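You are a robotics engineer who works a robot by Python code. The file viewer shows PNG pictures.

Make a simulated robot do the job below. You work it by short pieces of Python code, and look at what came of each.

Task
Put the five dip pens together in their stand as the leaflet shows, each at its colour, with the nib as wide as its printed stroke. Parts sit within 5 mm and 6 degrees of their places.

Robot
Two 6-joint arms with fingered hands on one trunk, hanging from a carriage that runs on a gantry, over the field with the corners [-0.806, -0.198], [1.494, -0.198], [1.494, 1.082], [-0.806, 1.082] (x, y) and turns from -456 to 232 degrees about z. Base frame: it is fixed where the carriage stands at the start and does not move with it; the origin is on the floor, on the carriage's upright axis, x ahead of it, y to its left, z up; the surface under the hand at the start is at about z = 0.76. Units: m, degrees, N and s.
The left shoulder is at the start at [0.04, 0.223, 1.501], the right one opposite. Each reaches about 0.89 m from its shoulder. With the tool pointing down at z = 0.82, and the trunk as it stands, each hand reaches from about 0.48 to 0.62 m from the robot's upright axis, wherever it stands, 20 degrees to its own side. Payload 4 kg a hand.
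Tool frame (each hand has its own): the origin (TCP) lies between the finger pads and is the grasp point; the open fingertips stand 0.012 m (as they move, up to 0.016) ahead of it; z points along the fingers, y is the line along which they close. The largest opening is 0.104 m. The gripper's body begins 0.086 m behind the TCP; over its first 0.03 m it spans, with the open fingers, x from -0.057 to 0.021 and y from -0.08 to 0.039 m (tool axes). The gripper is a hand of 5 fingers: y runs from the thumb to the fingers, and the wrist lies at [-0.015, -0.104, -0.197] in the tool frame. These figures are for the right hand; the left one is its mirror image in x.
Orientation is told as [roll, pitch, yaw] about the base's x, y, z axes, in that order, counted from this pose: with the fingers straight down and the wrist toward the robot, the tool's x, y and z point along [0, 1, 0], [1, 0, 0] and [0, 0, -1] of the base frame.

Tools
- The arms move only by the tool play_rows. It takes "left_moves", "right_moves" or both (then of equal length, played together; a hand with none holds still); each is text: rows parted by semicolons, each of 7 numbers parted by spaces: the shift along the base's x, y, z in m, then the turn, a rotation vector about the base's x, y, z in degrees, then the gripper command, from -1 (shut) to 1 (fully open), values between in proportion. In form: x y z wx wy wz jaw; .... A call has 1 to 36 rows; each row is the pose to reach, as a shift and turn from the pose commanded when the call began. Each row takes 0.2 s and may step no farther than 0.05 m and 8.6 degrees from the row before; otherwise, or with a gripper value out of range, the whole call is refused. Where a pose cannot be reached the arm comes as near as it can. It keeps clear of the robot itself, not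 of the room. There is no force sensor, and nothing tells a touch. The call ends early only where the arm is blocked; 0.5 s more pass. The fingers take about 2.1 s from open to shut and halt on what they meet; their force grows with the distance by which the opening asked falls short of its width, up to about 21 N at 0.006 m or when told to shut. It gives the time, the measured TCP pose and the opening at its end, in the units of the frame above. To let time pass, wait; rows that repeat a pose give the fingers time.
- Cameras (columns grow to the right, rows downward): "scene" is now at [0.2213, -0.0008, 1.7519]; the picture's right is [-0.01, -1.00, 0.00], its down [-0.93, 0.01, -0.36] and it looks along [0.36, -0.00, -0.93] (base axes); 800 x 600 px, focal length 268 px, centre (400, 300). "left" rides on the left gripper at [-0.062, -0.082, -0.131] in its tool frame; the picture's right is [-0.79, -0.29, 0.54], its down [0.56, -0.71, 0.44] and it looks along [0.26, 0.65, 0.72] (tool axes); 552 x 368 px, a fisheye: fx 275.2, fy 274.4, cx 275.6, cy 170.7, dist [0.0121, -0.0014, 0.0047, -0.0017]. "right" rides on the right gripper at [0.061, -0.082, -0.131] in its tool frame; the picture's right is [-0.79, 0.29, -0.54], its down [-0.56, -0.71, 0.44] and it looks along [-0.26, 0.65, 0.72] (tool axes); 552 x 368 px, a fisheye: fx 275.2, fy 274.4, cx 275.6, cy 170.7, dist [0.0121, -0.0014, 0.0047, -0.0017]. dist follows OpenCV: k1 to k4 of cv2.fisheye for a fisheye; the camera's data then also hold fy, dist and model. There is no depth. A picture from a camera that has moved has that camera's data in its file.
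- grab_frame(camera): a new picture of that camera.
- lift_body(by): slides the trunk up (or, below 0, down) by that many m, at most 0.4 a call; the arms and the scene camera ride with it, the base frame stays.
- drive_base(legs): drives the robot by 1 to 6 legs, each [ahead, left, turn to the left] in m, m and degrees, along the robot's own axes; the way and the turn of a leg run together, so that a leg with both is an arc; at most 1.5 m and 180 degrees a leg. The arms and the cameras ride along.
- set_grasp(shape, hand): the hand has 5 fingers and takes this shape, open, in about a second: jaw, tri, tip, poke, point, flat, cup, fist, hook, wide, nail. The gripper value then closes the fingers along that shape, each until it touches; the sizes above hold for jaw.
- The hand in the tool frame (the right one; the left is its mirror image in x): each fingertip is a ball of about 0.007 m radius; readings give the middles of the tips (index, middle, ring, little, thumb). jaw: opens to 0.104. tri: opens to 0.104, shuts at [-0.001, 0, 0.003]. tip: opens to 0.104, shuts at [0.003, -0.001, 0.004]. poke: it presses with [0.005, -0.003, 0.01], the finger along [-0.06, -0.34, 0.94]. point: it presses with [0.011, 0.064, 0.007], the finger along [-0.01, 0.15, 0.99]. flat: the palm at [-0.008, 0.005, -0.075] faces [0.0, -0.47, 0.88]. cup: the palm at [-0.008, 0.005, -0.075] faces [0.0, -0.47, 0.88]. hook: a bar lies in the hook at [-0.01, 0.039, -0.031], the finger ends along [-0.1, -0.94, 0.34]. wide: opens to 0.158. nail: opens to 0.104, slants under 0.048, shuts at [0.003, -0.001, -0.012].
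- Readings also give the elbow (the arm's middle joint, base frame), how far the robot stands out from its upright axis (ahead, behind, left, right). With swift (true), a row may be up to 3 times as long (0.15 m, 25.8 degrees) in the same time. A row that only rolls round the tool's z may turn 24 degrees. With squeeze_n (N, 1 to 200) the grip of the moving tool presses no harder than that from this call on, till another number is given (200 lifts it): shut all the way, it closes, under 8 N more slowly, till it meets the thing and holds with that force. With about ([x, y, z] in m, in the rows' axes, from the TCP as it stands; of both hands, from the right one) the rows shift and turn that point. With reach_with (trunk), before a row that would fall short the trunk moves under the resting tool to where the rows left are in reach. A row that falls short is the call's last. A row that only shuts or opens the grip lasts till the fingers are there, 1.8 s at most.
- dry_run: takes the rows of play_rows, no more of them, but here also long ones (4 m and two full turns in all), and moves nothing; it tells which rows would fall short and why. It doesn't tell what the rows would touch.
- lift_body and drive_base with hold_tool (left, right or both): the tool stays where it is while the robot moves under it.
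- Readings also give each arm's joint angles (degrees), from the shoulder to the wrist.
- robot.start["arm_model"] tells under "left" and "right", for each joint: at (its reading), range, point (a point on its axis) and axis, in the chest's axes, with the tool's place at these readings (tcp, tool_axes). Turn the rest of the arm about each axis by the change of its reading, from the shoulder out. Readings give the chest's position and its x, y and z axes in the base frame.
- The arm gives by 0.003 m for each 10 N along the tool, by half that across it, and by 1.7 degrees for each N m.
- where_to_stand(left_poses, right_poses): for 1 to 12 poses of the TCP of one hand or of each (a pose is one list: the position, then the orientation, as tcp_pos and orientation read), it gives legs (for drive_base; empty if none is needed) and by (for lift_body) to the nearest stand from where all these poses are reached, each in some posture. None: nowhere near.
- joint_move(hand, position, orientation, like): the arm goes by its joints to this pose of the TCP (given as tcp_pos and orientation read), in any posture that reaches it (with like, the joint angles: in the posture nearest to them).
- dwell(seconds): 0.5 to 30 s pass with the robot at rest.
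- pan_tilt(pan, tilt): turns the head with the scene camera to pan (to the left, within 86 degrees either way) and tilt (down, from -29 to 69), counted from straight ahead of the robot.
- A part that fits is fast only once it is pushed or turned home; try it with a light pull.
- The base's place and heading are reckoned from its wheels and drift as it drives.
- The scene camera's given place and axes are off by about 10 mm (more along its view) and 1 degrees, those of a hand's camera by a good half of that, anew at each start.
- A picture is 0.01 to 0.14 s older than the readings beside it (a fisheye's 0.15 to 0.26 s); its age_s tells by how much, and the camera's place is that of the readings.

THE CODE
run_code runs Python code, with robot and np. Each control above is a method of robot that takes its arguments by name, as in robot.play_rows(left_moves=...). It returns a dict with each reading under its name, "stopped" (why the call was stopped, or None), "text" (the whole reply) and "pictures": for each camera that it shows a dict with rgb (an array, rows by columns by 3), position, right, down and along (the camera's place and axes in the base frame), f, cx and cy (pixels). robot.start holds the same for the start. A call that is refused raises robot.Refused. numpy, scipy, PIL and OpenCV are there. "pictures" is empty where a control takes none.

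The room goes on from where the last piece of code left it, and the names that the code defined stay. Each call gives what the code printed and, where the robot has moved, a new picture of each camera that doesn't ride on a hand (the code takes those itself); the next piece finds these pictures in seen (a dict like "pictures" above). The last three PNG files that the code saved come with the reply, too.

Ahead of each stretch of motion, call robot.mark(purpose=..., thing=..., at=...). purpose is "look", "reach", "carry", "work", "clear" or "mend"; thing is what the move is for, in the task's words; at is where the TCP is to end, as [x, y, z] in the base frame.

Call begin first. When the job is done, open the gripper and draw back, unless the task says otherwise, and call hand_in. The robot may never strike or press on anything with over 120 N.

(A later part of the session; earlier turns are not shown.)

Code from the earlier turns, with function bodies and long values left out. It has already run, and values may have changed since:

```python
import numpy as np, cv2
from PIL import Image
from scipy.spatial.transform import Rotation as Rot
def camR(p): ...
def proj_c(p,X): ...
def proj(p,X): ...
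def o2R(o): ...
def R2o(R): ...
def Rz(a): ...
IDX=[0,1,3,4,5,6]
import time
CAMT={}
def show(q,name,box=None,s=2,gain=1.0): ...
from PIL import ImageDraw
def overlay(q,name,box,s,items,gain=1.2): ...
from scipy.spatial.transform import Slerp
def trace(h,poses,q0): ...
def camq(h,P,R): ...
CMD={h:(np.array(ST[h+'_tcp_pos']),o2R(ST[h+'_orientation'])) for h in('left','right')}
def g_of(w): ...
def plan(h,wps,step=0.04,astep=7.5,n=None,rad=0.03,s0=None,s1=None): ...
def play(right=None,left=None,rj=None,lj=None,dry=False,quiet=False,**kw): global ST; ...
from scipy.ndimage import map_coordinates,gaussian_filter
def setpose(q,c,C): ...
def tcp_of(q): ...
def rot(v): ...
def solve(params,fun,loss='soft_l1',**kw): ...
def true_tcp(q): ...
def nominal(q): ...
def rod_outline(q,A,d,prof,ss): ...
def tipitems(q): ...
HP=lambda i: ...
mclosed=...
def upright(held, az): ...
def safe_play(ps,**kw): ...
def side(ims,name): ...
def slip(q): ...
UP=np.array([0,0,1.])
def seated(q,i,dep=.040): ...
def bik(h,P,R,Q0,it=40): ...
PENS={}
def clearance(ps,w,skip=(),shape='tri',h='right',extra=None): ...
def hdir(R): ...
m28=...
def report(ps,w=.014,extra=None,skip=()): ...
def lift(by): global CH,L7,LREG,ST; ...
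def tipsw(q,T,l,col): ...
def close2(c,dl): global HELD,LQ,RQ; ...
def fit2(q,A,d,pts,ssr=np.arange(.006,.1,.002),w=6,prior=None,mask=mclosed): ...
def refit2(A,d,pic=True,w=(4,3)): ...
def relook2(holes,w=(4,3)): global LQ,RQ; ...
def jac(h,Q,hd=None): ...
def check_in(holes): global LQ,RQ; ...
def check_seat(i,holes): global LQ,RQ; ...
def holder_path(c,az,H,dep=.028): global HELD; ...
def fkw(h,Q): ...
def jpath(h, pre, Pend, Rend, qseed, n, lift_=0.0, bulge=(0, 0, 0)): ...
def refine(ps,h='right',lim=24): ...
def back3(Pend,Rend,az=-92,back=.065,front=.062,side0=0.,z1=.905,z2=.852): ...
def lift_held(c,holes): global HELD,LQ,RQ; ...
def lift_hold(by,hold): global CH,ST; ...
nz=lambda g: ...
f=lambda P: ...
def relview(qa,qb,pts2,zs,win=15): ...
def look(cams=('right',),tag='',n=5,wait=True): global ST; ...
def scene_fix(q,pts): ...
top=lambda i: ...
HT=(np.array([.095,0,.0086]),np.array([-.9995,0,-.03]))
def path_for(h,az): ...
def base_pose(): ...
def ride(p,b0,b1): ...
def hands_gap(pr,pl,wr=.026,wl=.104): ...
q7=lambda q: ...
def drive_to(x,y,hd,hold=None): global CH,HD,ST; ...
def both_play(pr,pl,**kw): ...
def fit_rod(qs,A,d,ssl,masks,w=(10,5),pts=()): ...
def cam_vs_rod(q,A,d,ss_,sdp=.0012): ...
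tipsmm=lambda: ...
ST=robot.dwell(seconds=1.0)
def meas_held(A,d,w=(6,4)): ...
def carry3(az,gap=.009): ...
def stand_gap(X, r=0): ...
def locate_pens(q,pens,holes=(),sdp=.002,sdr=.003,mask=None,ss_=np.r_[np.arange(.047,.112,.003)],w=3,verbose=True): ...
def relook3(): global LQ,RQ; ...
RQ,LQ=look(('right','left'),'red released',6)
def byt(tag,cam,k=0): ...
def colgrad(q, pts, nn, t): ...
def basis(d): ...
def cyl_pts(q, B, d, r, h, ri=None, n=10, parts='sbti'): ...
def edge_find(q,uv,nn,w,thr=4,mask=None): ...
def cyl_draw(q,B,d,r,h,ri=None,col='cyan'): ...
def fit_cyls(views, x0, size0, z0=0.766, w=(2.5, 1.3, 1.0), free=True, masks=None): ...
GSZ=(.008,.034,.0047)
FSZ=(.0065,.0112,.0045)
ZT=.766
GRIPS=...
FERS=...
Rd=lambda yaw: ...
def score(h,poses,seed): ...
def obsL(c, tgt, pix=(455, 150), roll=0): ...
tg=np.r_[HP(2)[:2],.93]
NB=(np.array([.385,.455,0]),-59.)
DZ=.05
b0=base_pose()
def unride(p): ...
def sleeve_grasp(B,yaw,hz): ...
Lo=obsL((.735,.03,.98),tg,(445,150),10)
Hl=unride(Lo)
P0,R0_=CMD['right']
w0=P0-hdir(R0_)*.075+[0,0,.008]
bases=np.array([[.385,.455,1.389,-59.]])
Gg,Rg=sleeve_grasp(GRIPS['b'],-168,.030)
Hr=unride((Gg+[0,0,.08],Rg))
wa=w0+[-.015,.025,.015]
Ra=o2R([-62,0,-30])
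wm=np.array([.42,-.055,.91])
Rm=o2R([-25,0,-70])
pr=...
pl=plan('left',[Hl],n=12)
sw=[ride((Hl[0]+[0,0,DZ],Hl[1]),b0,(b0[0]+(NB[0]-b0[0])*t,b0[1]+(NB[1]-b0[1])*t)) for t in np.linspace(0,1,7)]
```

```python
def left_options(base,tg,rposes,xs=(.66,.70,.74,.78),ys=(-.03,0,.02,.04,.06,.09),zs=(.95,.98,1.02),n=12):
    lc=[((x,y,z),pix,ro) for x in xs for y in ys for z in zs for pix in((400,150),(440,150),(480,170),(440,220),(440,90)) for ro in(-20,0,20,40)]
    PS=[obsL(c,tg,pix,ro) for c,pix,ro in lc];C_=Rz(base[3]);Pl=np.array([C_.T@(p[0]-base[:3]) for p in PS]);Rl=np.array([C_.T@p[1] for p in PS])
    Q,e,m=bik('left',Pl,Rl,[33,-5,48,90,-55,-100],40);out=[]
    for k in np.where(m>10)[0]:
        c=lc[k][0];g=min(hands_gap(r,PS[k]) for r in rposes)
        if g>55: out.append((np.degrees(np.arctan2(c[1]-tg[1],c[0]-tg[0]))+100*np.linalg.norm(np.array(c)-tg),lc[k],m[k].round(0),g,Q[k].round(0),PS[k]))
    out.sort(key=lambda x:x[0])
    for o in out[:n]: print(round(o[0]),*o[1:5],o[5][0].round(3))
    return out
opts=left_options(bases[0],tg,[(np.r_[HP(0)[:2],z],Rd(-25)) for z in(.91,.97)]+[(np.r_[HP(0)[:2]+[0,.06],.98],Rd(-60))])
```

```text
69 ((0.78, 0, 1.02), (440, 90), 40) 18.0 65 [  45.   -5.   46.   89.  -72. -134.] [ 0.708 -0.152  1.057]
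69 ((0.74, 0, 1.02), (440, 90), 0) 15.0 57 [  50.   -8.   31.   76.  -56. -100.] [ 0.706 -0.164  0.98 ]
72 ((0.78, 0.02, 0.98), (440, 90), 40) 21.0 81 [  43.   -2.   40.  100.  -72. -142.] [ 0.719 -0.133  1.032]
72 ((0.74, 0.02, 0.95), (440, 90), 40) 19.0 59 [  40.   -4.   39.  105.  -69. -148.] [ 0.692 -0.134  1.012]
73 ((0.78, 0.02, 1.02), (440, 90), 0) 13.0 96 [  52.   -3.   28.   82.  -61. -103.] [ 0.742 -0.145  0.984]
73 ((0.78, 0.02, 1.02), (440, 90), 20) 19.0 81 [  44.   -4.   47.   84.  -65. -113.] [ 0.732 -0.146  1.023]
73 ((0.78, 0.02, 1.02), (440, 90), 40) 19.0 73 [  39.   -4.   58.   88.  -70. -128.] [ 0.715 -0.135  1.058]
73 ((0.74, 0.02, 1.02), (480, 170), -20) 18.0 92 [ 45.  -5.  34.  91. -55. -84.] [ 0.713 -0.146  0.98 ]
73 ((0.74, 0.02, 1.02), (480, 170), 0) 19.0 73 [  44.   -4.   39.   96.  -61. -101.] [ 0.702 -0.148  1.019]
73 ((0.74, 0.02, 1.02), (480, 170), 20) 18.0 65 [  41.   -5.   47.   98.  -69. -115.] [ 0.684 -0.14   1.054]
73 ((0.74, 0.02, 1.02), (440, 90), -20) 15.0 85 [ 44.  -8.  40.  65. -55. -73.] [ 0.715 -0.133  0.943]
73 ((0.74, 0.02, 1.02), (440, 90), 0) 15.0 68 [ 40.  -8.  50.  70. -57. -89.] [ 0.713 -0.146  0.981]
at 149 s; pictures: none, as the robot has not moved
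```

```python
Lo=obsL((.76,.022,1.0),tg,(440,105),18);cq=camq('left',*Lo);print(proj(cq,np.array([top(0),top(4),top(0)+[0,0,.045],top(4)+[0,0,.045],HP(0),HP(4)])).round(0),min(hands_gap((np.r_[HP(0)[:2],z],Rd(-25)),Lo) for z in(.91,.97)))
Hl=unride(Lo);pl=plan('left',[Hl],n=12);print(trace('left',pl,ST['left_joint angles'])[-1].round(0))
robot.mark(purpose="reach",thing="grip sleeve",at=list(Gg))
both_play(pr,pl,rj=[g_of(.023)]*3+[g_of(.026)]*(len(pr)-3))
lift(DZ);drive_to(.385,.455,-59)
RQ,LQ,SQ=look(('right','left','scene'),'above grip b',6);nominal(RQ);nominal(LQ)
def parts_draw(q): return sum([cyl_draw(q,np.array(p),UP,*GSZ) for p in GRIPS.values()]+[cyl_draw(q,np.array(p),UP,*FSZ) for p in FERS.values()],[])
overlay(RQ,'a.png',(0,0,552,368),2.4,parts_draw(RQ),1.2);overlay(LQ,'b.png',(250,0,552,330),3.2,sum([seated(LQ,i) for i in PENS],[]),1.2)
```

```text
[[400. 178.]
 [467.  49.]
 [369. 156.]
 [442.  31.]
 [472. 234.]
 [527. 101.]] 87
[  44.   -4.   42.   89.  -64. -116.    0.   19.    3.    1.]
right n 27 t 155.0 pos [0.2229, -0.0267, 0.8254] err mm [ 1.9 -1.6 -0.6] deg [-0.22  0.23  0.1 ] w 0.0255 q [-53.9, 59.0, 0.0, 113.4, 14.2, -80.8, 145.7] chest [0.5307, 0.4924, 1.3391]
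left n 27 t 155.0 pos [0.9939, -0.0095, 0.9548] err mm [ 1. -1. -3.] deg [-0.05  0.07 -0.11] w 0.1037 q [44.5, -4.1, 0.0, 39.9, 89.8, -64.8, -117.8] chest [0.5307, 0.4924, 1.3391]
None [0.5302, 0.4908, 1.3886] [-0.643, 0.157] []
left [ 1.8 -4.  -1.8]
right [-0.4 -1.6 -0.9]
None [0.3847, 0.4535, -59.3] [0.3865, 0.4552, 1.3893] []
left [ 6.5  2.8 -2.9] [-0.39 -0.1   0.13]
right [ 4.8  0.6 -0.7] [-0.28  0.35  0.3 ]
at 158 s; pictures: scene, a.png, b.png
```

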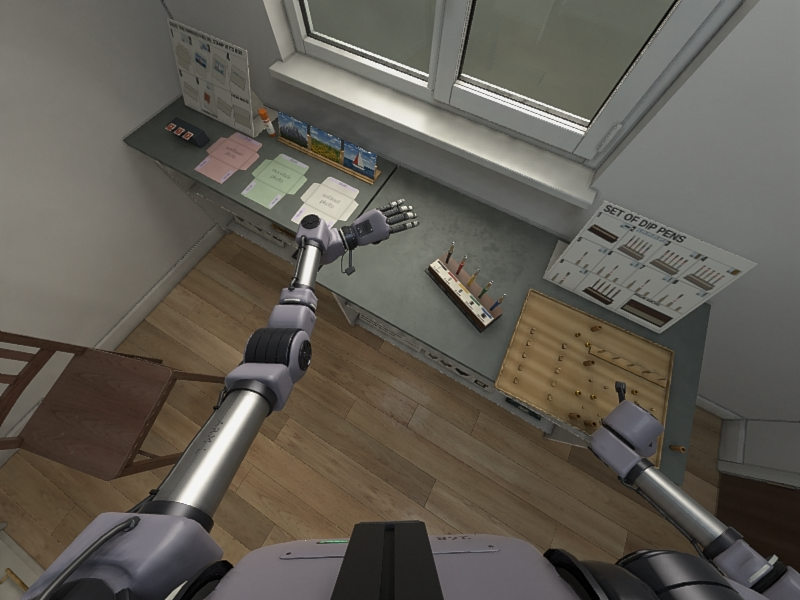

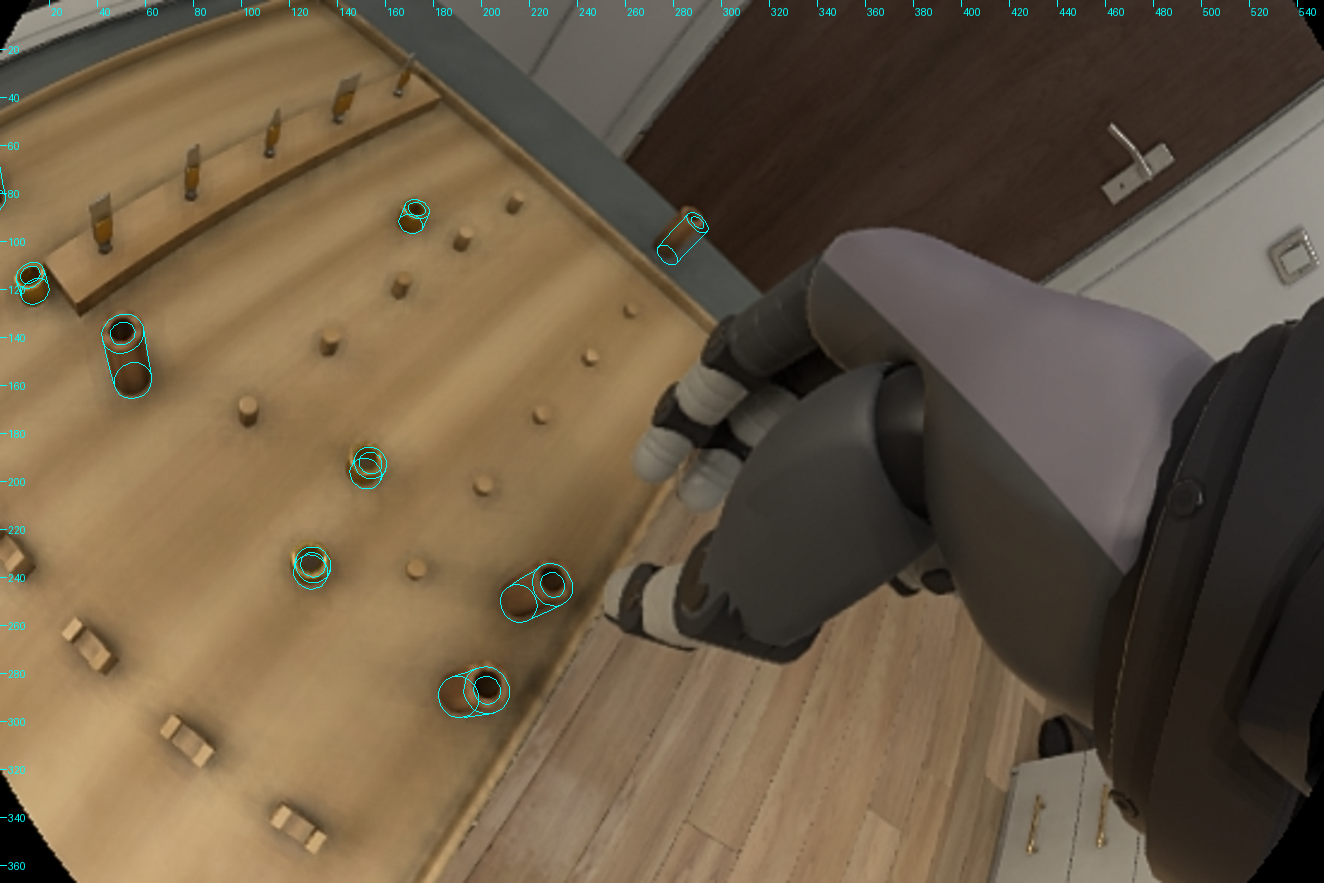

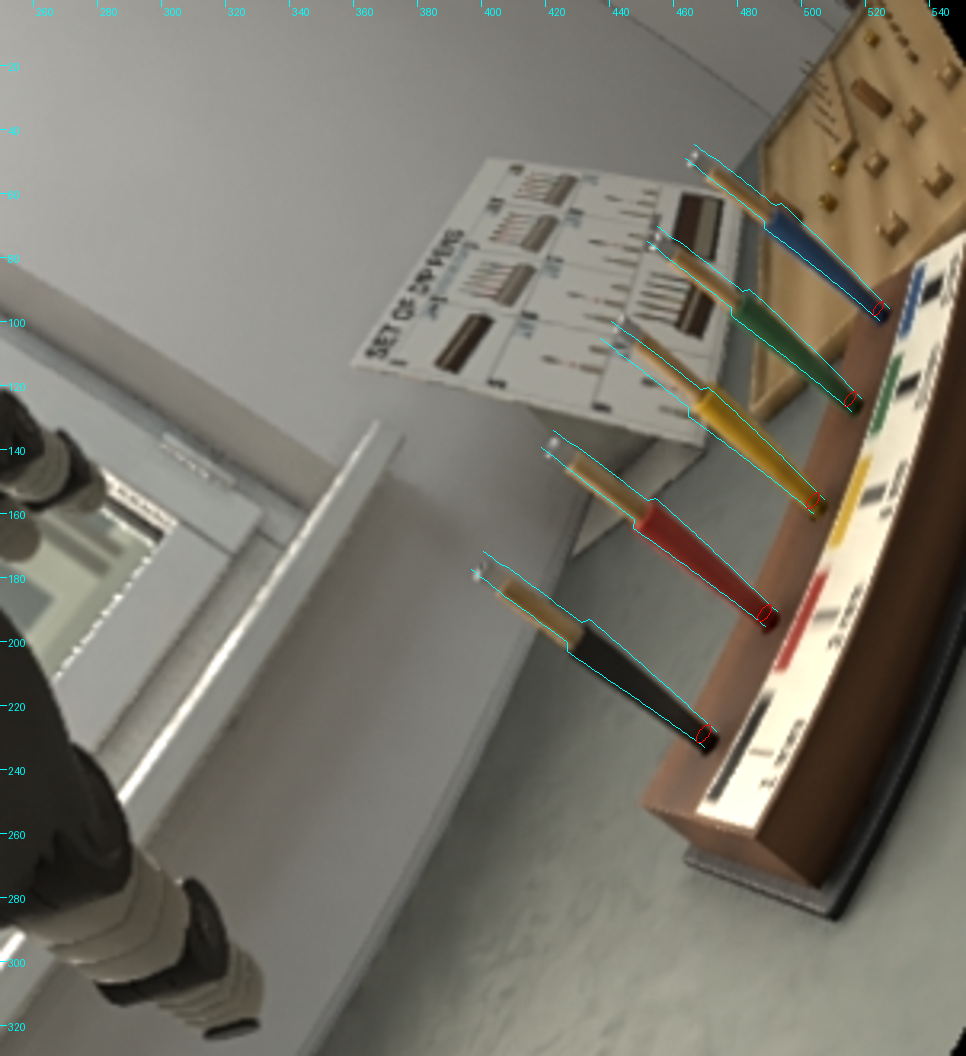

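```python
def fit_one(q,B,sz,w=(4,2,1.2),mask=None,freez=True,parts='sbti'):
    x=np.zeros(3);B=np.array(B,float)
    for ww in w:
        uv,nn,X=cyl_pts(q,B+x,UP,*sz,parts=parts);e,ok=edge_find(q,uv,nn,ww,mask=mask)
        f=lambda P:np.r_[(((cyl_pts(q,B+P['x'],UP,*sz,parts=parts)[0]-e)*nn).sum(1)/.4)[ok],P['x']/[.005,.005,.002 if freez else 1e-5]]
        P,sd,s=solve({'x':x},f,loss='cauchy');x=P['x']
    return B+x,int(ok.sum()),round(float(np.std(s.fun)),2)
for nm,D_,sz in(('g',GRIPS,GSZ),('f',FERS,FSZ)):
    for k,p in D_.items():
        uv=proj(RQ,np.array(p))[0]
        if 8<uv[0]<545 and 8<uv[1]<360:
            B,n_,r_=fit_one(RQ,p,sz,mask=m28);B2,_,_=fit_one(RQ,p,sz,mask=m28,freez=False);print(nm+k,((B-p)*1000).round(1),((B2-p)*1000).round(1),n_,r_)
ims=[]
for c in((42,92),(80,71),(113,55),(144,41),(168,31)): ims.append(overlay(RQ,None,(c[0]-12,c[1]-17,c[0]+12,c[1]+17),12,[],1.7))
side(ims,'a.png')
```

```text
ga [-1.1 -1.2  1.3] [-1.5 -1.   0. ] 45 0.55
gb [-0.4 -1.8  2.4] [-1.6 -1.4  0. ] 39 0.59
gc [-0.5 -1.4 -0. ] [-0.5 -1.5  0. ] 48 0.47
ge [-1.7 -4.5  0.5] [-2.5 -4.5  0. ] 35 0.45
fa [-16.7  -9.7 -67.2] [-0.4 -1.8  0. ] 26 6.19
fb [ -6.5  -3.9 -16.3] [ 1.2 -0.7 -0. ] 28 1.63
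fd [0.8 2.1 2. ] [0.5 0.5 0. ] 36 0.43
fe [ 0.4 -0.5  0. ] [ 0.3 -0.5  0. ] 29 0.57
at 158 s; pictures: a.png
```

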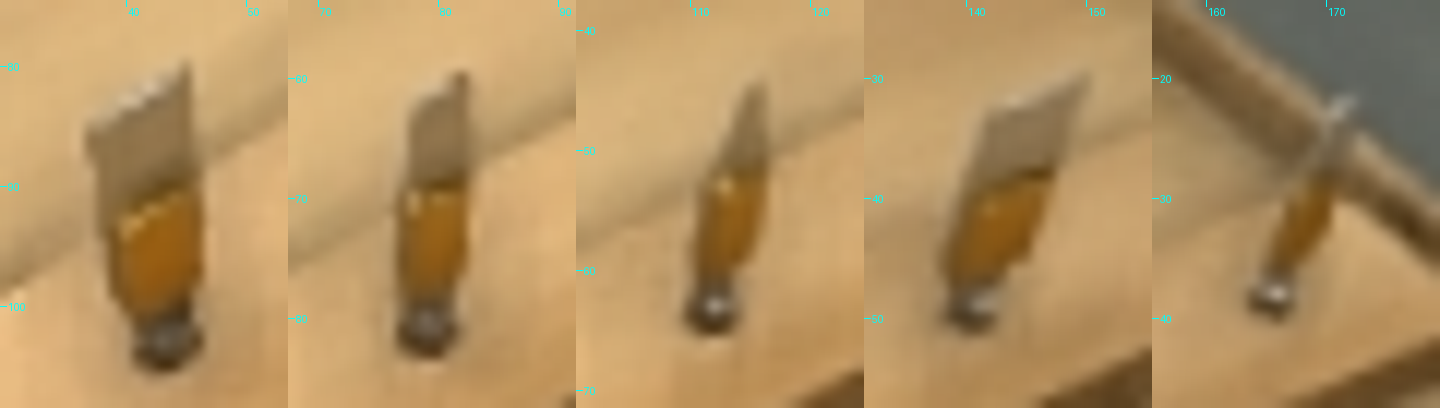

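```python
GRIPS['a']=(.0043,.0292,ZT);GRIPS['b']=(-.0421,.0255,ZT);GRIPS['c']=(.0085,-.148,ZT);GRIPS['e']=(-.2857,-.0365,.7615);FERS['a']=(.0069,-.043,ZT);FERS['b']=(-.0372,-.0548,ZT);FERS['d']=(.0215,-.2105,ZT);FERS['e']=(-.1482,-.1355,ZT)
TC=np.array([-.0015,.001,0])
def sleeve_grasp(B,yaw,hz): R=Rd(yaw);return np.array(B)+[0,0,hz]-R@TC,R
def cmd_for(q,P,R):
    # command that brings the hand to the true pose P,R, from the offsets seen at picture q
    Pt,Rt=true_tcp(q);Pc,Rc=q['cmd'];return P-(Pt-Pc),(Rt@Rc.T).T@R
def down_to(B,yaw,hz,sz,q):
    global RQ
    G,R=sleeve_grasp(B,yaw,hz);Pc,Rc=cmd_for(q,G,R);P0=CMD['right'][0]
    safe_play(plan('right',[(Pc+[0,0,min(.03,(P0[2]-Pc[2])*.6)],Rc),(Pc,Rc)],step=.025,s1=.2,rad=.012))
    RQ,=look(('right',),'at sleeve',6);nominal(RQ);return see_sleeve(B,sz)
def see_sleeve(B,sz):
    B2,n_,r_=fit_one(RQ,B,sz,mask=m28,freez=False,w=(3,1.5,1));P,R=true_tcp(RQ);t=R.T@(B2+[0,0,P[2]-B2[2]]-P);print('sleeve in tool mm',(t*1000).round(1),n_,r_,'height',round((P[2]-B2[2])*1000,1),tipsmm())
    overlay(RQ,'a.png',(200,165,330,285),7,cyl_draw(RQ,B2,UP,*sz)+tipitems(RQ),1.6);return B2,t
B2,t=down_to(GRIPS['b'],-168,.030,GSZ,RQ)
```

```text
right n 6 t 160.0 pos [-0.0411, 0.0255, 0.797] err mm [4.1 1.9 0.1] deg [-0.02  0.61  0.2 ] w 0.0255 q [-36.8, 37.2, 0.0, 94.8, 0.2, -76.3, 126.8] chest [0.386, 0.4551, 1.3893]
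sleeve in tool mm [-2.   1.8  0. ] 15 0.42 height 31.0 [[7.2, 20.6, 4.1], [-10.0, 20.0, 3.8], [-0.3, -21.3, 3.7]]
at 160 s; pictures: scene, a.png
```

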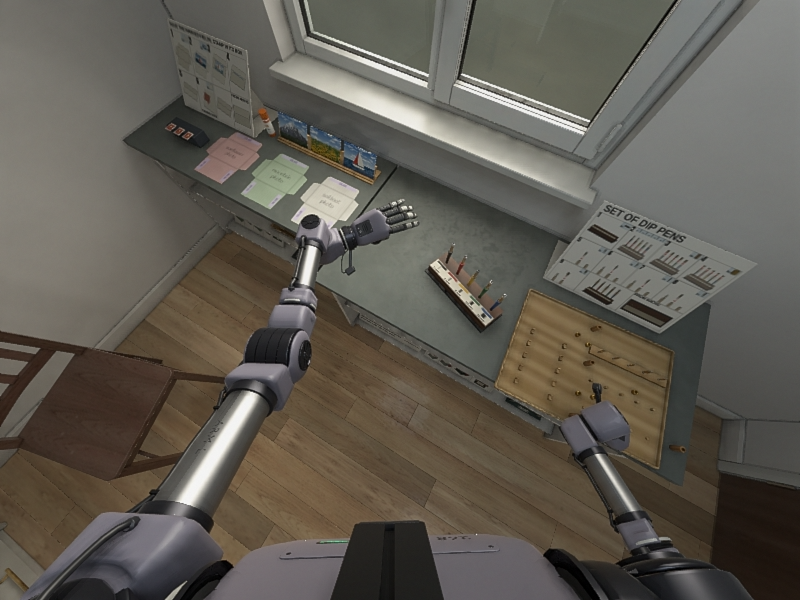

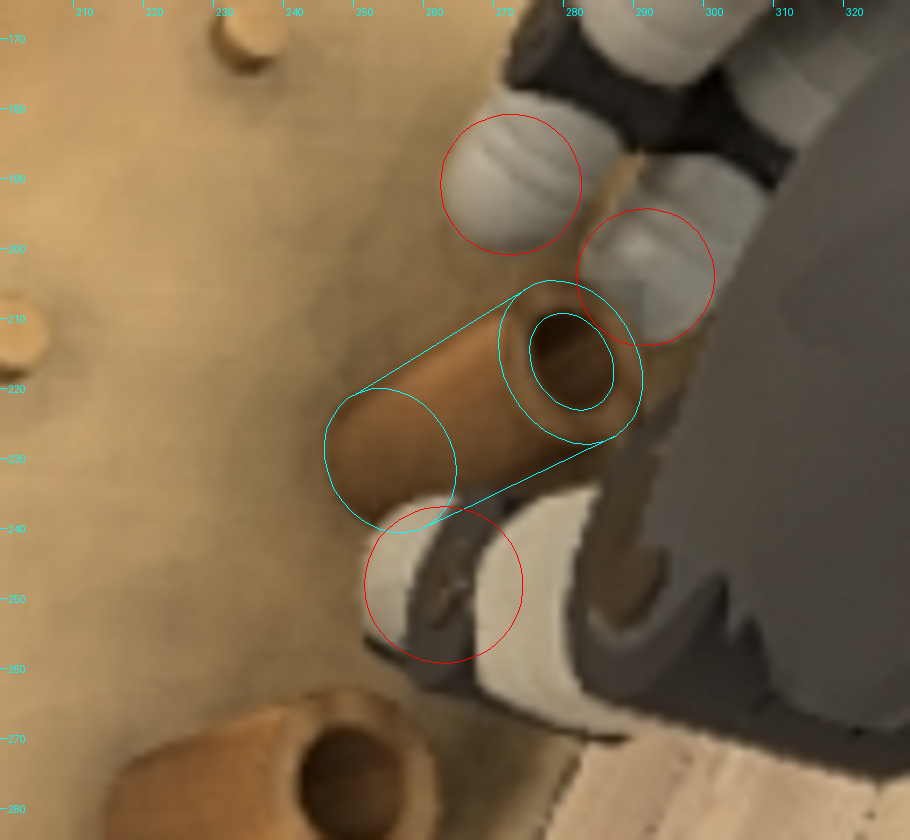

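```python
P0,Rc=CMD['right'];play([(P0,Rc)]*3,rj=-1,squeeze_n=8);print(tipsmm())
RQ,=look(('right',),'closed grip',6,wait=False);nominal(RQ)
overlay(RQ,'a.png',(200,165,330,285),7,cyl_draw(RQ,B2,UP,*GSZ)+tipitems(RQ),1.6)
```

```text
right n 3 t 162.3 pos [-0.041, 0.0254, 0.797] err mm [4.2 1.8 0.1] deg [-0.02  0.61  0.2 ] w 0.0083 q [-36.8, 37.2, 0.0, 94.8, 0.1, -76.3, 126.8] chest [0.386, 0.4551, 1.3893]
[[6.3, 10.3, 4.5], [-10.2, 12.0, 4.5], [0.5, -12.1, 3.2]]
at 162 s; pictures: scene, a.png
```

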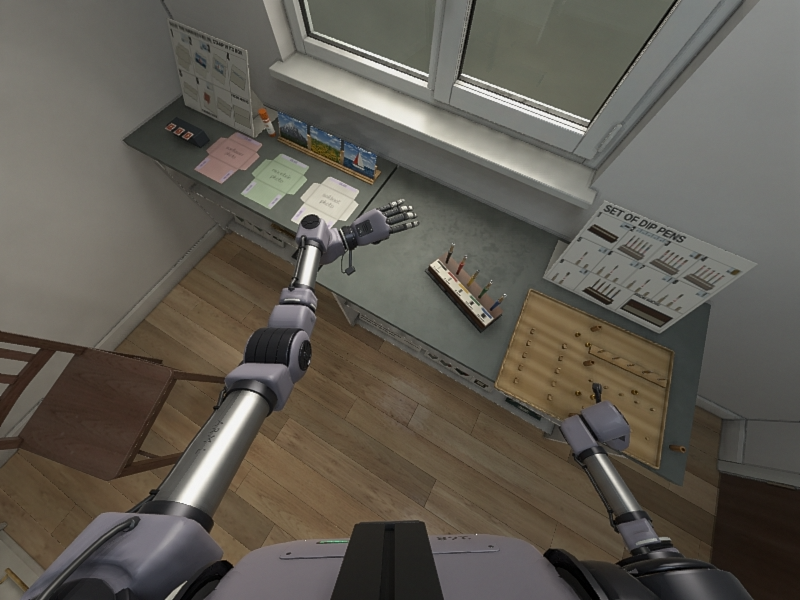

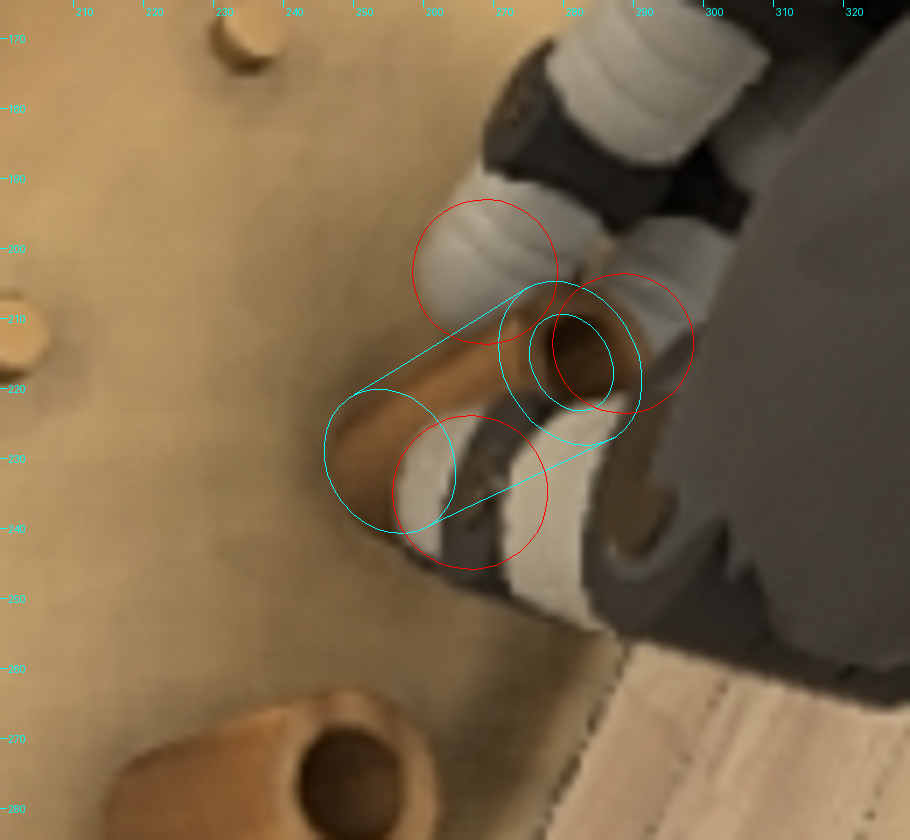

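```python
ZTOP=.928;PTOP={i:np.r_[HP(i)[:2],ZTOP] for i in range(5)};PTOP[2]=PTOP[2]+[-.003,.006,0];PDIR={i:UP.copy() for i in range(5)}
P,R=true_tcp(RQ);HS=(R.T@(B2-P),R.T@UP);EO=np.array([.002,.001,0])
def held_spheres(L,r): return np.array([np.r_[HS[0]+s*HS[1],r] for s in np.linspace(r*.6,L,5)])
def tool_for(i,yaw,gap,d=UP):
    R=Rd(yaw);R=rot(np.cross(R@HS[1],d))@R;return PTOP[i]+d*gap-R@HS[0],R
def to_pen(i,yaw,gap,up=.035,L=.034,r=.008):
    P0,R0_=CMD['right'];Pe,Re=tool_for(i,yaw,gap);Pe=Pe-EO;y0=R2o(R0_)[2];y0=y0-360 if y0>20 else y0
    Ry=lambda t:Rd(y0+(yaw-y0)*t)
    w1=P0+[0,0,up];w2=P0+(Pe-P0)*.3;w2[2]=.91;w3=P0+(Pe-P0)*.68;w3[2]=Pe[2]+.012;w3[0]=min(w3[0],.30);t3=np.clip((w3[0]-P0[0])/(Pe[0]-P0[0]),.3,.9);w3[1]=P0[1]+(Pe[1]-P0[1])*t3;w2[:2]=P0[:2]+(w3-P0)[:2]*.4
    ps=refine(plan('right',[(w1,R0_),(w2,Ry(t3*.45)),(w3,Ry(min(.9,t3*1.1))),(Pe+[0,0,.016],Re),(Pe,Re)],rad=.03,step=.045,s0=.3,s1=.2))
    print(clearance(ps,.012,extra=held_spheres(L,r)));report(ps,.012,extra=held_spheres(L,r));return ps
ps=to_pen(4,-60,.006)
robot.mark(purpose="carry",thing="grip sleeve",at=list(ps[-1][0]));safe_play(ps);del GRIPS['b'];print(tipsmm())
RQ,LQ=look(('right','left'),'grip over 4',8);nominal(RQ);nominal(LQ);P,R=true_tcp(RQ)
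it=lambda q:cyl_draw(q,P+R@HS[0],R@HS[1],*GSZ)+sum([seated(q,i) for i in(3,4)],[])
c=proj(LQ,PTOP[4])[0].astype(int)
side([overlay(RQ,None,(170,185,310,295),5.6,it(RQ),1.5),overlay(LQ,None,(c[0]-45,max(0,c[1]-45),c[0]+40,c[1]+40),7.2,it(LQ),1.5)],'a.png');show(RQ,'b.png',s=2,gain=1.2)
```

```text
[294. 289. 269. 254. 243. 236. 230. 226. 221. 192. 164. 138. 110.  78.  46.  23.   9.   0.]
n 18 pens 0.0 left hand 262 margin 18.0 sv 4.5 maxdq 12.0 end [  5.  12. 110.  10. -77.   5.]
right n 18 t 166.5 pos [0.3609, -0.1438, 0.9632] err mm [ 3.6  2.2 -1.8] deg [-0.43 -0.25  0.3 ] w 0.0083 q [4.5, 12.4, 0.0, 110.2, 9.9, -76.6, 4.9] chest [0.386, 0.455, 1.3893]
[[6.3, 10.3, 4.5], [-10.2, 12.0, 4.5], [0.5, -12.1, 3.2]]
at 167 s; pictures: scene, a.png, b.png
```

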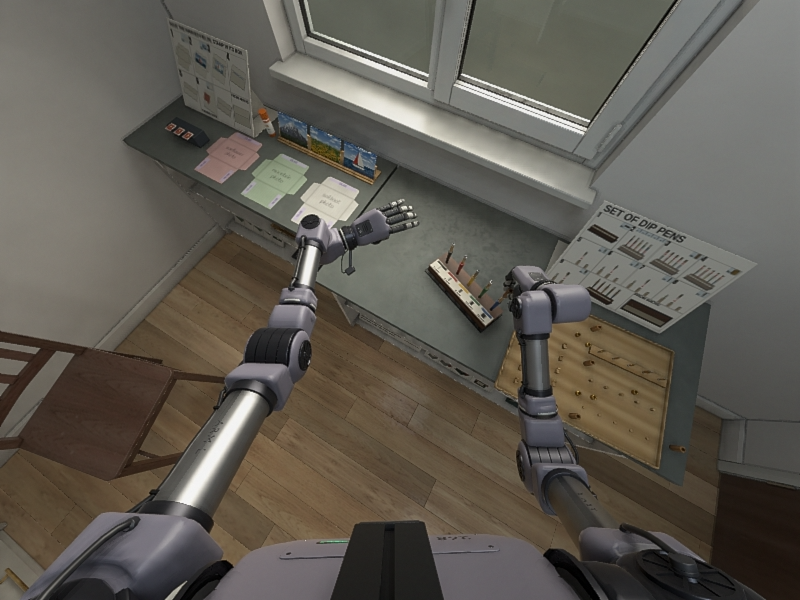

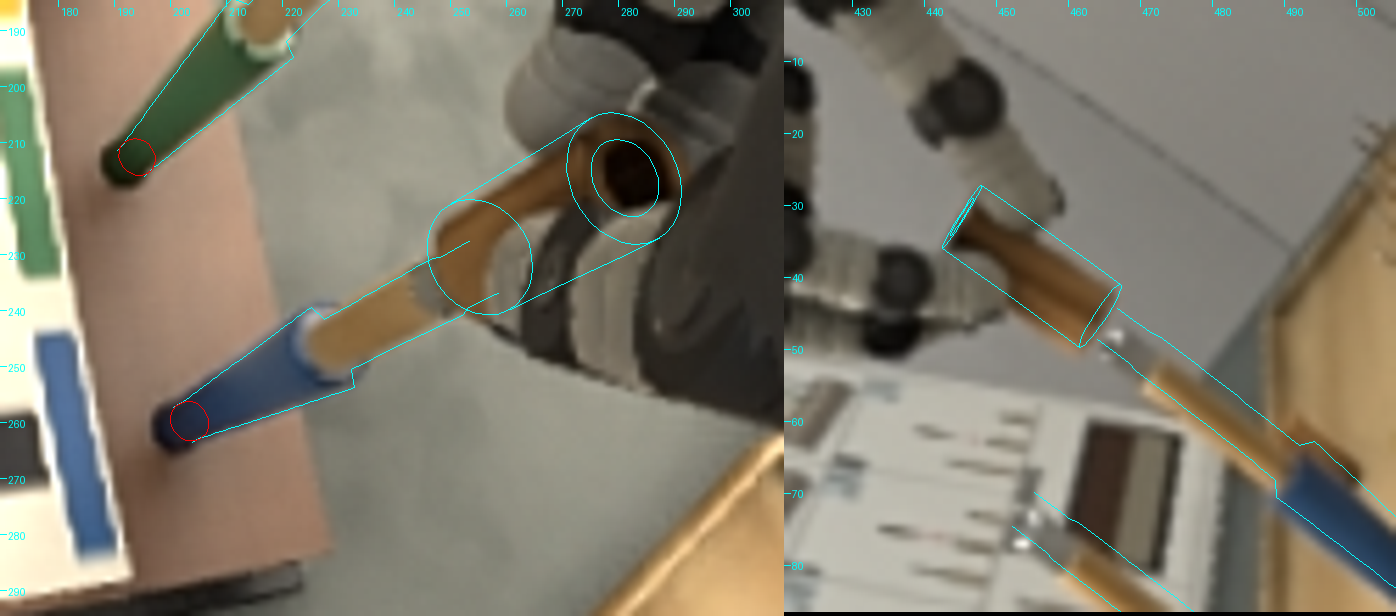

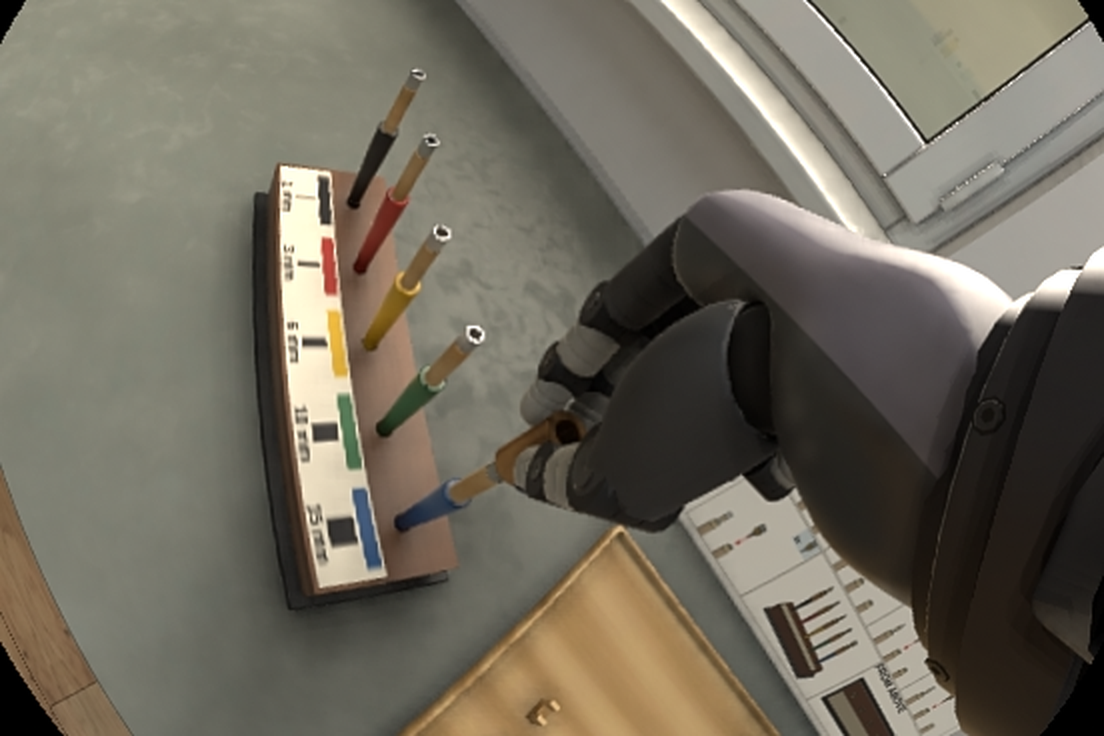

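```python
ims=[]
for i in(3,2,1,0):
    c=proj(RQ,PTOP[i])[0].round().astype(int);ims.append(overlay(RQ,None,(c[0]-11,c[1]-11,c[0]+11,c[1]+11),16,[],1.0))
side(ims,'a.png')
side([overlay(RQ,None,(225,195,300,260),10,[],1.6),overlay(LQ,None,(437,22,497,76),12,[],1.5)],'b.png')
```

```text
at 167 s; pictures: a.png, b.png
```

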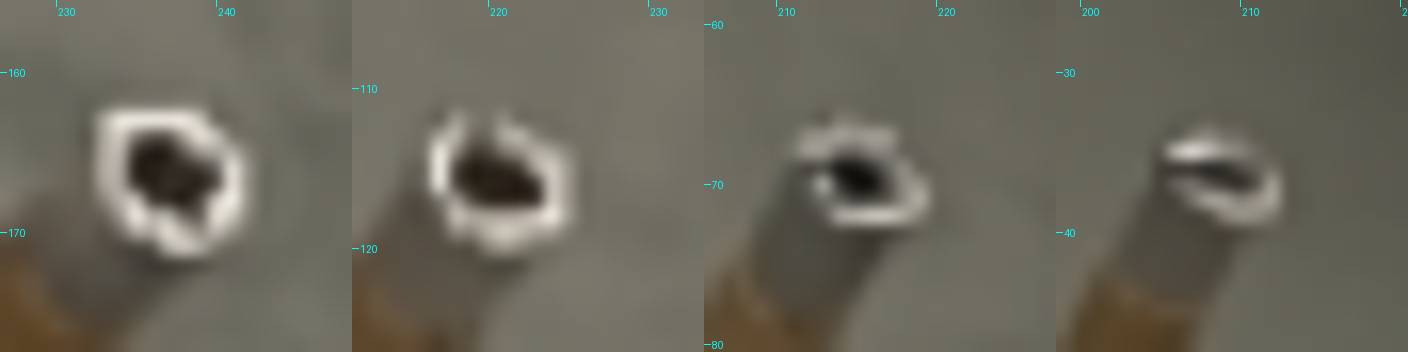

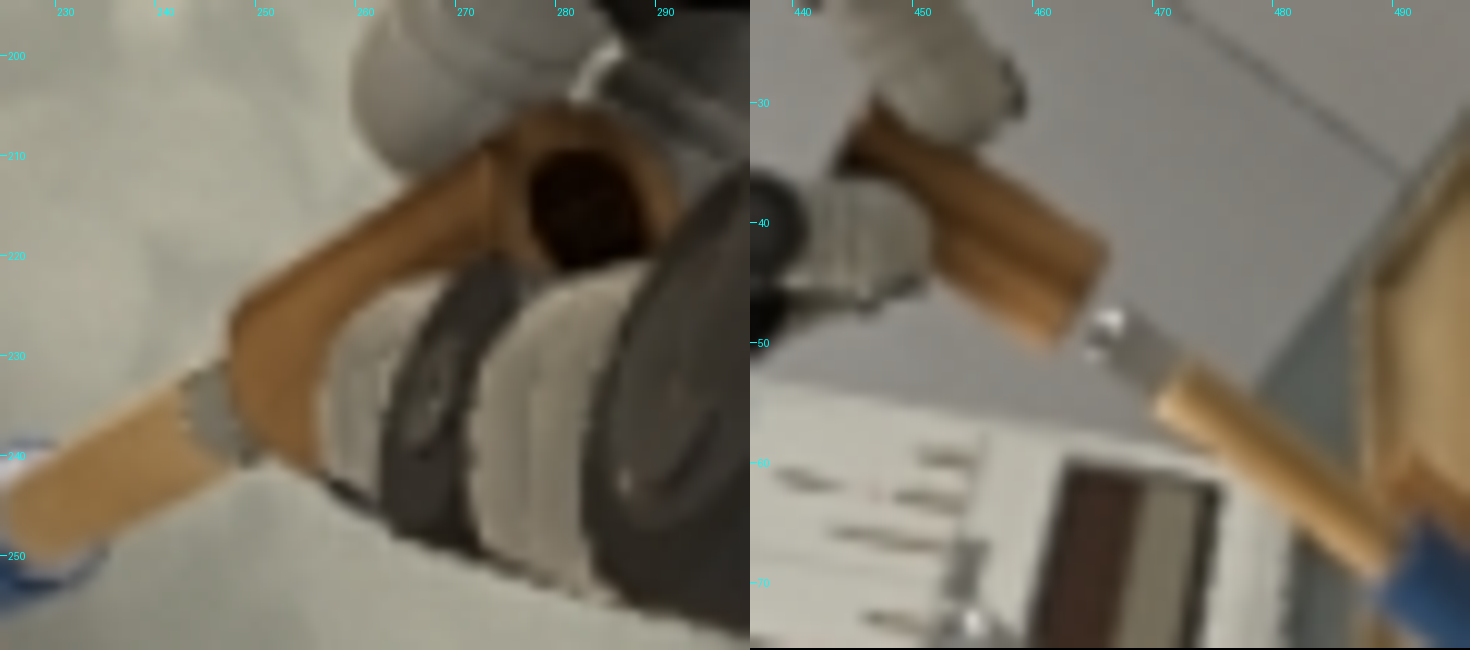

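```python
STAGE={i:0 for i in range(5)}   # 0 bare, 1 grip on, 2 ferrule on, 3 nib in
def belly(s): return .0039+(np.asarray(s)-.045)/.071*.0035
def pen_prims(i,cam):
    st=STAGE[i];pr=[('s',np.arange(.055,.111,.005),None)]
    if st==0: pr+=[('s',np.arange(.123,.1495,.002),.0043),('s',np.arange(.153,.160,.003),.00385),('r',.1505,.0043,'near')]+([('r',.116,.0043,'near')] if cam=='left' else [])
    else:
        pr+=[('s',np.arange(.119,.148,.002),.008),('r',.150,.008,'far'),('r',.116,.008,'near')]
        pr+=[('s',np.arange(.155,.160,.002),.00385)] if st==1 else [('s',np.arange(.153,.160,.002),.0065),('r',.1612,.0065,'far')]
    return pr
def prim_pts(o,A,d,prims):
    v=o-(A+d*.0);v=v-d*(v@d);D=np.linalg.norm(v);v/=D;w=np.cross(d,v);X=[];T=[]
    for p in prims:
        if p[0]=='s':
            s=np.asarray(p[1]);r=belly(s) if p[2] is None else p[2]+0*s;ca=r/D;sa=np.sqrt(1-ca**2)
            for sg in(-1,1): X.append(A+np.outer(s,d)+np.outer(r*ca,v)+np.outer(sg*r*sa,w));T.append(np.tile(d,(len(s),1)))
        else:
            a={'near':np.linspace(-1.25,1.25,9 if p[2]>.005 else 5),'far':np.pi+np.linspace(-1.25,1.25,9),'all':np.linspace(0,2*np.pi,16,endpoint=False)}[p[3]]
            X.append(A+p[1]*d+p[2]*(np.outer(np.cos(a),v)+np.outer(np.sin(a),w)));T.append(-np.outer(np.sin(a),v)+np.outer(np.cos(a),w))
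    return np.vstack(X),np.vstack(T)
def hidden(o,X,S,margin=.0012):
    D=X-o;L=np.linalg.norm(D,axis=1);D=D/L[:,None];V=S[:,:3]-o;t=D@V.T;dd=np.sqrt(np.maximum(0,(V**2).sum(1)[None]-t**2))
    return ((dd<S[:,3]+margin)&(t<L[:,None]+.004)).any(1)
def finger_spheres(q,P,R):
    tp=np.array(q['rd']['right_fingertips']);out=[]
    for t0,ch in((tp[0],[((0,0,0),.007),((.001,.011,-.011),.009),((.002,.021,-.032),.01)]),(tp[1],[((0,0,0),.007),((0,.017,-.008),.009),((0,.03,-.03),.01)]),(tp[4],[((0,0,0),.0072),((.002,-.005,-.018),.009),((.005,-.017,-.048),.012)])):
        for (p0,r0),(p1,r1) in zip(ch[:-1],ch[1:]):
            for u in np.linspace(0,1,5): out.append(np.r_[P+R@(t0+np.array(p0)*(1-u)+np.array(p1)*u),r0*(1-u)+r1*u])
    return np.array(out)
def sleeve_prims(sz,cam):
    r,h,ri=sz;s=np.arange(.0015,h-.001,.002 if h>.02 else .0012)
    return [('s',s,r),('r',0,r,'near'),('r',h,r,'far')]+([('r',h,ri,'all')] if cam=='right' else [])
PENX={i:np.zeros(5) for i in range(5)};PENX[2]=np.array([-.0003,.0006,-.022,.045,0])
def pen_pose(i,x=None):
    x=PENX[i] if x is None else x;d=np.array([x[2],x[3],1.]);d/=np.linalg.norm(d);return HP(i)+[x[0],x[1],x[4]]-.04*d,d
LCAM=None
def joint_fit(RQ,LQ,i,sz,ws=(3,1.6,1.1),pens=range(5),prims_held=None,hs_sd=(.0015,.06),hmask=None,held=True,verbose=True):
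    global HS,LCAM
    P0,R0_=tcp_of(RQ);nominal(RQ);nominal(LQ);cL0,CL0=(LQ['position'].copy(),camR(LQ)) if LCAM is None else LCAM;H0_=HS;b1,b2=basis(H0_[1]);prims_held=prims_held or (lambda cam:sleeve_prims(sz,cam))
    def cams(P):
        R=rot(P['r'][3:])@R0_;T=P0+P['r'][:3];return {'right':(T+R@CAMT['right'][0],R@CAMT['right'][1]),'left':(cL0+P['l'][:3],rot(P['l'][3:])@CL0)},(T,R)
    def heldt(P): d=H0_[1]+P['h'][3]*b1+P['h'][4]*b2;return H0_[0]+P['h'][:3],d/np.linalg.norm(d)
    def objs(P,T):
        o={k:pen_pose(k,P['p%d'%k]) for k in pens}
        if held: a,d=heldt(P);o['h']=(T[0]+T[1]@a,T[1]@d)
        return o
    P={'r':np.r_[RCOR,0,0,0],'l':np.zeros(6),'h':np.zeros(5),**{'p%d'%k:PENX[k].copy() for k in pens}};QQ={'right':RQ,'left':LQ}
    for ww in ws:
        C_,T=cams(P);O=objs(P,T);FS=finger_spheres(RQ,*T);obs=[]
        HSp=np.array([np.r_[O['h'][0]+s*O['h'][1],sz[0]] for s in np.linspace(sz[0]*.5,sz[1],6)]) if held else np.zeros((0,4))
        for cam,q in QQ.items():
            c,Cm=C_[cam]
            for k,(A,d) in O.items():
                pr=prims_held(cam) if k=='h' else pen_prims(k,cam);X,Tt=prim_pts(c,A,d,pr);uv=proj_c(q,(X-c)@Cm);tt=proj_c(q,(X+1e-4*Tt-c)@Cm)-uv;tt/=np.linalg.norm(tt,axis=1)[:,None];nn=np.c_[-tt[:,1],tt[:,0]]
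                e,ok=edge_find(q,uv,nn,ww,thr=3,mask=(hmask if hmask is not None else mclosed) if (cam=='right' and k!='h') else None)
                ok&=~hidden(c,X,FS if k=='h' else np.vstack([FS,HSp]))
                if ok.any(): obs.append((cam,k,pr,e[ok],nn[ok],ok))
        def f(P):
            C_,T=cams(P);O=objs(P,T);r=[]
            for cam,k,pr,e,nn,ok in obs:
                c,Cm=C_[cam];X=prim_pts(c,*O[k],pr)[0][ok];r.append(((proj_c(QQ[cam],(X-c)@Cm)-e)*nn).sum(1)/.3)
            r+=[P['r'][:3]/.002,P['r'][3:]/.003,P['l'][:3]/(.002 if LCAM is None else .0006),P['l'][3:]/(.004 if LCAM is None else .0015),P['h'][:3]/hs_sd[0],P['h'][3:]/hs_sd[1]]+[P['p%d'%k]/[.0005,.0005,.03,.03,.0003] for k in pens]
            return np.concatenate(r)
        P,sd,s=solve(P,f,loss='soft_l1')
    C_,T=cams(P);O=objs(P,T)
    for cam,q in QQ.items(): setpose(q,*C_[cam]);q['obs']=np.vstack([e for c,k,pr,e,nn,ok in obs if c==cam and k in(i,'h')]+[np.zeros((0,2))])
    RQ['T']=T;LCAM=C_['left']
    for k in pens: PENX[k]=P['p%d'%k];A,d=O[k];PTOP[k]=A+.161*d;PDIR[k]=d
    if not held: return
    HS=heldt(P);B,d=O['h'];dp=PDIR[i];v=B-PTOP[i];gap=v@dp;off=v-gap*dp
    if verbose: print('  offset mm',(off[:2]*1000).round(2),'gap',round(gap*1000,1),'tilt part',np.degrees(d[:2]).round(1),'pen',np.degrees(dp[:2]).round(1),'| in hand',(HS[0]*1000).round(1),np.degrees(HS[1][:2]).round(1),'| cam',(P['r'][:3]*1000).round(1),'n',[(c[0],k,len(e)) for c,k,pr,e,nn,ok in obs if k in(i,'h')],'res',np.median(np.abs(s.fun)).round(2))
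    return off,gap,d,dp
RCOR=np.zeros(3)
def pen_draw(q,i,col='cyan'):
    A,d=pen_pose(i);it=[(l,col) for l in rod_outline(q,A,d,belly,np.linspace(.06,.116,5))]
    if STAGE[i]==0: it+=[(l,col) for l in rod_outline(q,A,d,lambda s:0*s+.0043,np.linspace(.12,.1505,4))]
    else: it+=cyl_draw(q,A+.116*d,d,.008,.034,col=col)
    return it+(cyl_draw(q,A+.1505*d,d,.00385,.0105,col=col) if STAGE[i]<2 else cyl_draw(q,A+.150*d,d,.0065,.0112,col=col))
def view_fit(i,sz,name='a.png',dots=True):
    P,R=RQ['T'];B,d=P+R@HS[0],R@HS[1];it=lambda q:cyl_draw(q,B,d,*sz,col='lime')+pen_draw(q,i);c=proj(LQ,PTOP[i])[0].astype(int);ims=[]
    for q,box,s_ in((RQ,(218,195,298,265),9.5),(LQ,(c[0]-33,c[1]-30,c[0]+33,c[1]+33),10.5)):
        a=overlay(q,None,box,s_,it(q),1.5);D_=ImageDraw.Draw(a)
        if dots:
            for u,v in(q['obs']+.5-box[:2])*s_: D_.ellipse([u-1.5,v-1.5,u+1.5,v+1.5],fill='red')
        ims.append(a)
    side(ims,name)
t0=time.time();r_=joint_fit(RQ,LQ,4,GSZ);r_=joint_fit(RQ,LQ,4,GSZ,ws=(1.3,1.1));print(time.time()-t0,{k:(np.degrees(PDIR[k][:2]).round(1),((PTOP[k]-HP(k))*1000).round(1)) for k in range(5)});view_fit(4,GSZ)
```

```text
offset mm [-0.69  0.9 ] gap 4.1 tilt part [ 0.7 -2.3] pen [0.2 0.4] | in hand [-2.8  0.4 30.3] [-0.8  3.3] | cam [-0.9 -0.3 -0.7] n [('r', 4, 34), ('r', 'h', 19), ('l', 4, 21), ('l', 'h', 22)] res 0.37
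  offset mm [-0.16  1.31] gap 5.0 tilt part [ 0.8 -2.3] pen [-0.  0.] | in hand [-2.7  0.1 29.9] [-0.7  3.3] | cam [-0.5 -0.8 -0.3] n [('r', 4, 16), ('r', 'h', 18), ('l', 4, 29), ('l', 'h', 16)] res 0.36
4.418582916259766 {0: (array([-0.7,  0.9]), array([ -0.2,   1.2, 121. ])), 1: (array([-0.7, -0.1]), array([ -1. ,   0. , 120.9])), 2: (array([-1.4,  3.4]), array([ -3.7,   8.5, 120.6])), 3: (array([ 0.2, -0.1]), array([  0.3,  -0.4, 121. ])), 4: (array([-0.,  0.]), array([ -0.4,  -0.1, 121.1]))}
at 167 s; pictures: a.png
```

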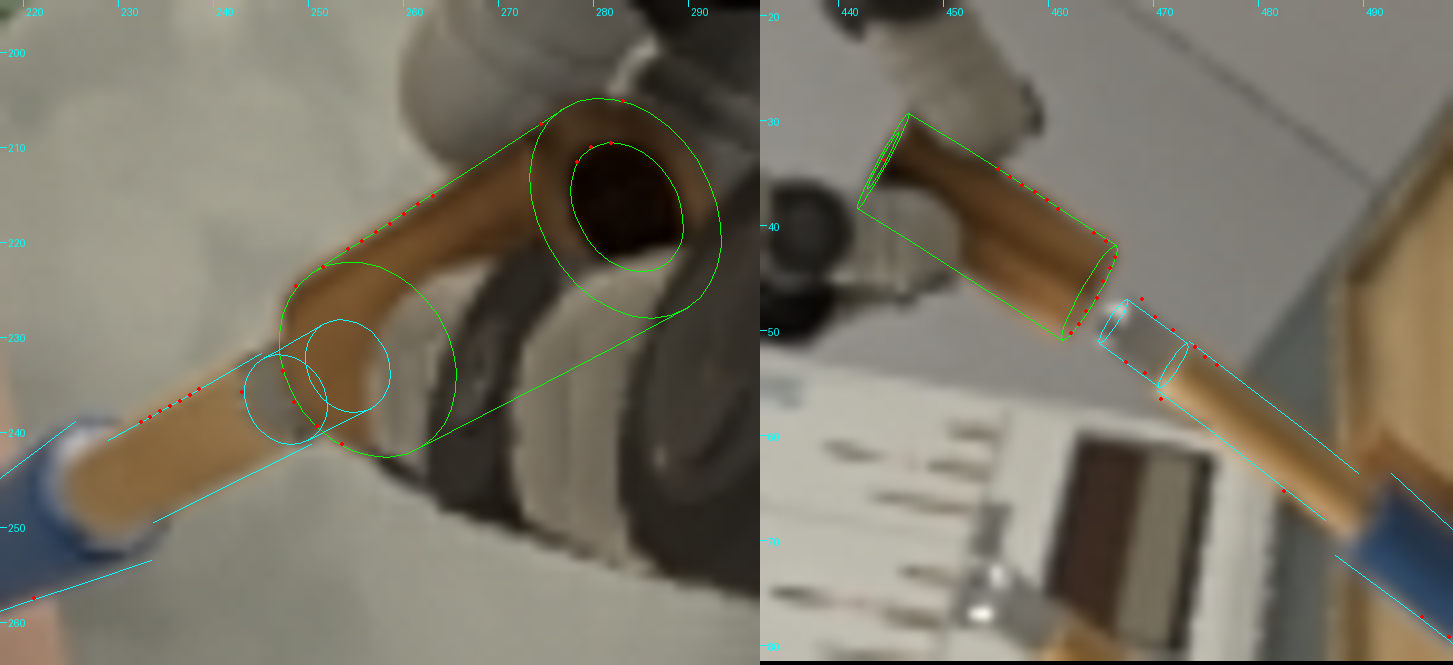

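```python
def straight(q,A,d,ss,half=.014,n=113):
    # picture resampled so that the axis runs down the middle
    o=q['position'];X=A+np.outer(ss,d);nv=np.cross(d,X-o);nv/=np.linalg.norm(nv,axis=1)[:,None];t=np.linspace(-half,half,n)
    uv=proj(q,(X[:,None]+nv[:,None]*t[None,:,None]).reshape(-1,3));return t,np.stack([map_coordinates(q['rgb'][...,c],[uv[:,1],uv[:,0]],order=3,mode='nearest') for c in range(3)],-1).reshape(len(ss),n,3)
def plot_prof(t,pr,W=360,H=300,marks=()):
    a=Image.new('RGB',(W,H),'white');D_=ImageDraw.Draw(a);xs=(t-t[0])/(t[-1]-t[0])*W
    for m in marks: x=(m-t[0])/(t[-1]-t[0])*W;D_.line([x,0,x,H],fill='gray')
    for c,col in enumerate(('red','green','blue')): D_.line([(x,H-v*H/200) for x,v in zip(xs,pr[:,c])],fill=col)
    D_.line([(x,H-v*H/200) for x,v in zip(xs,pr@[.299,.587,.114])],fill='black');D_.rectangle([0,0,W-1,H-1],outline='black');return a
A,d=pen_pose(4);P,R=RQ['T'];B,dh=P+R@HS[0],R@HS[1];ims=[]
for q,A_,d_,ss_,r in((RQ,A,d,np.arange(.132,.146,.001),.0043),(LQ,A,d,np.arange(.128,.147,.001),.0043),(RQ,B,dh,np.arange(.002,.012,.001),.008),(LQ,B,dh,np.arange(.003,.015,.001),.008)):
    t,S_=straight(q,A_,d_,ss_);ims.append(plot_prof(t,S_.mean(0),marks=(-r,0,r)))
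side(ims,'a.png')
ims=[]
for q in(RQ,LQ):
    t,S_=straight(q,A,d,np.arange(.205,.095,-.00015),half=.018,n=241);a=Image.fromarray(np.clip(S_*1.5,0,255).astype(np.uint8));D_=ImageDraw.Draw(a)
    for r in(-.008,-.0043,.0043,.008):
        for y in range(0,a.height,12): D_.line([120+r/.00015,y,120+r/.00015,y+3],fill='cyan')
    ims.append(a)
side(ims,'b.png')
```

```text
at 167 s; pictures: a.png, b.png
```

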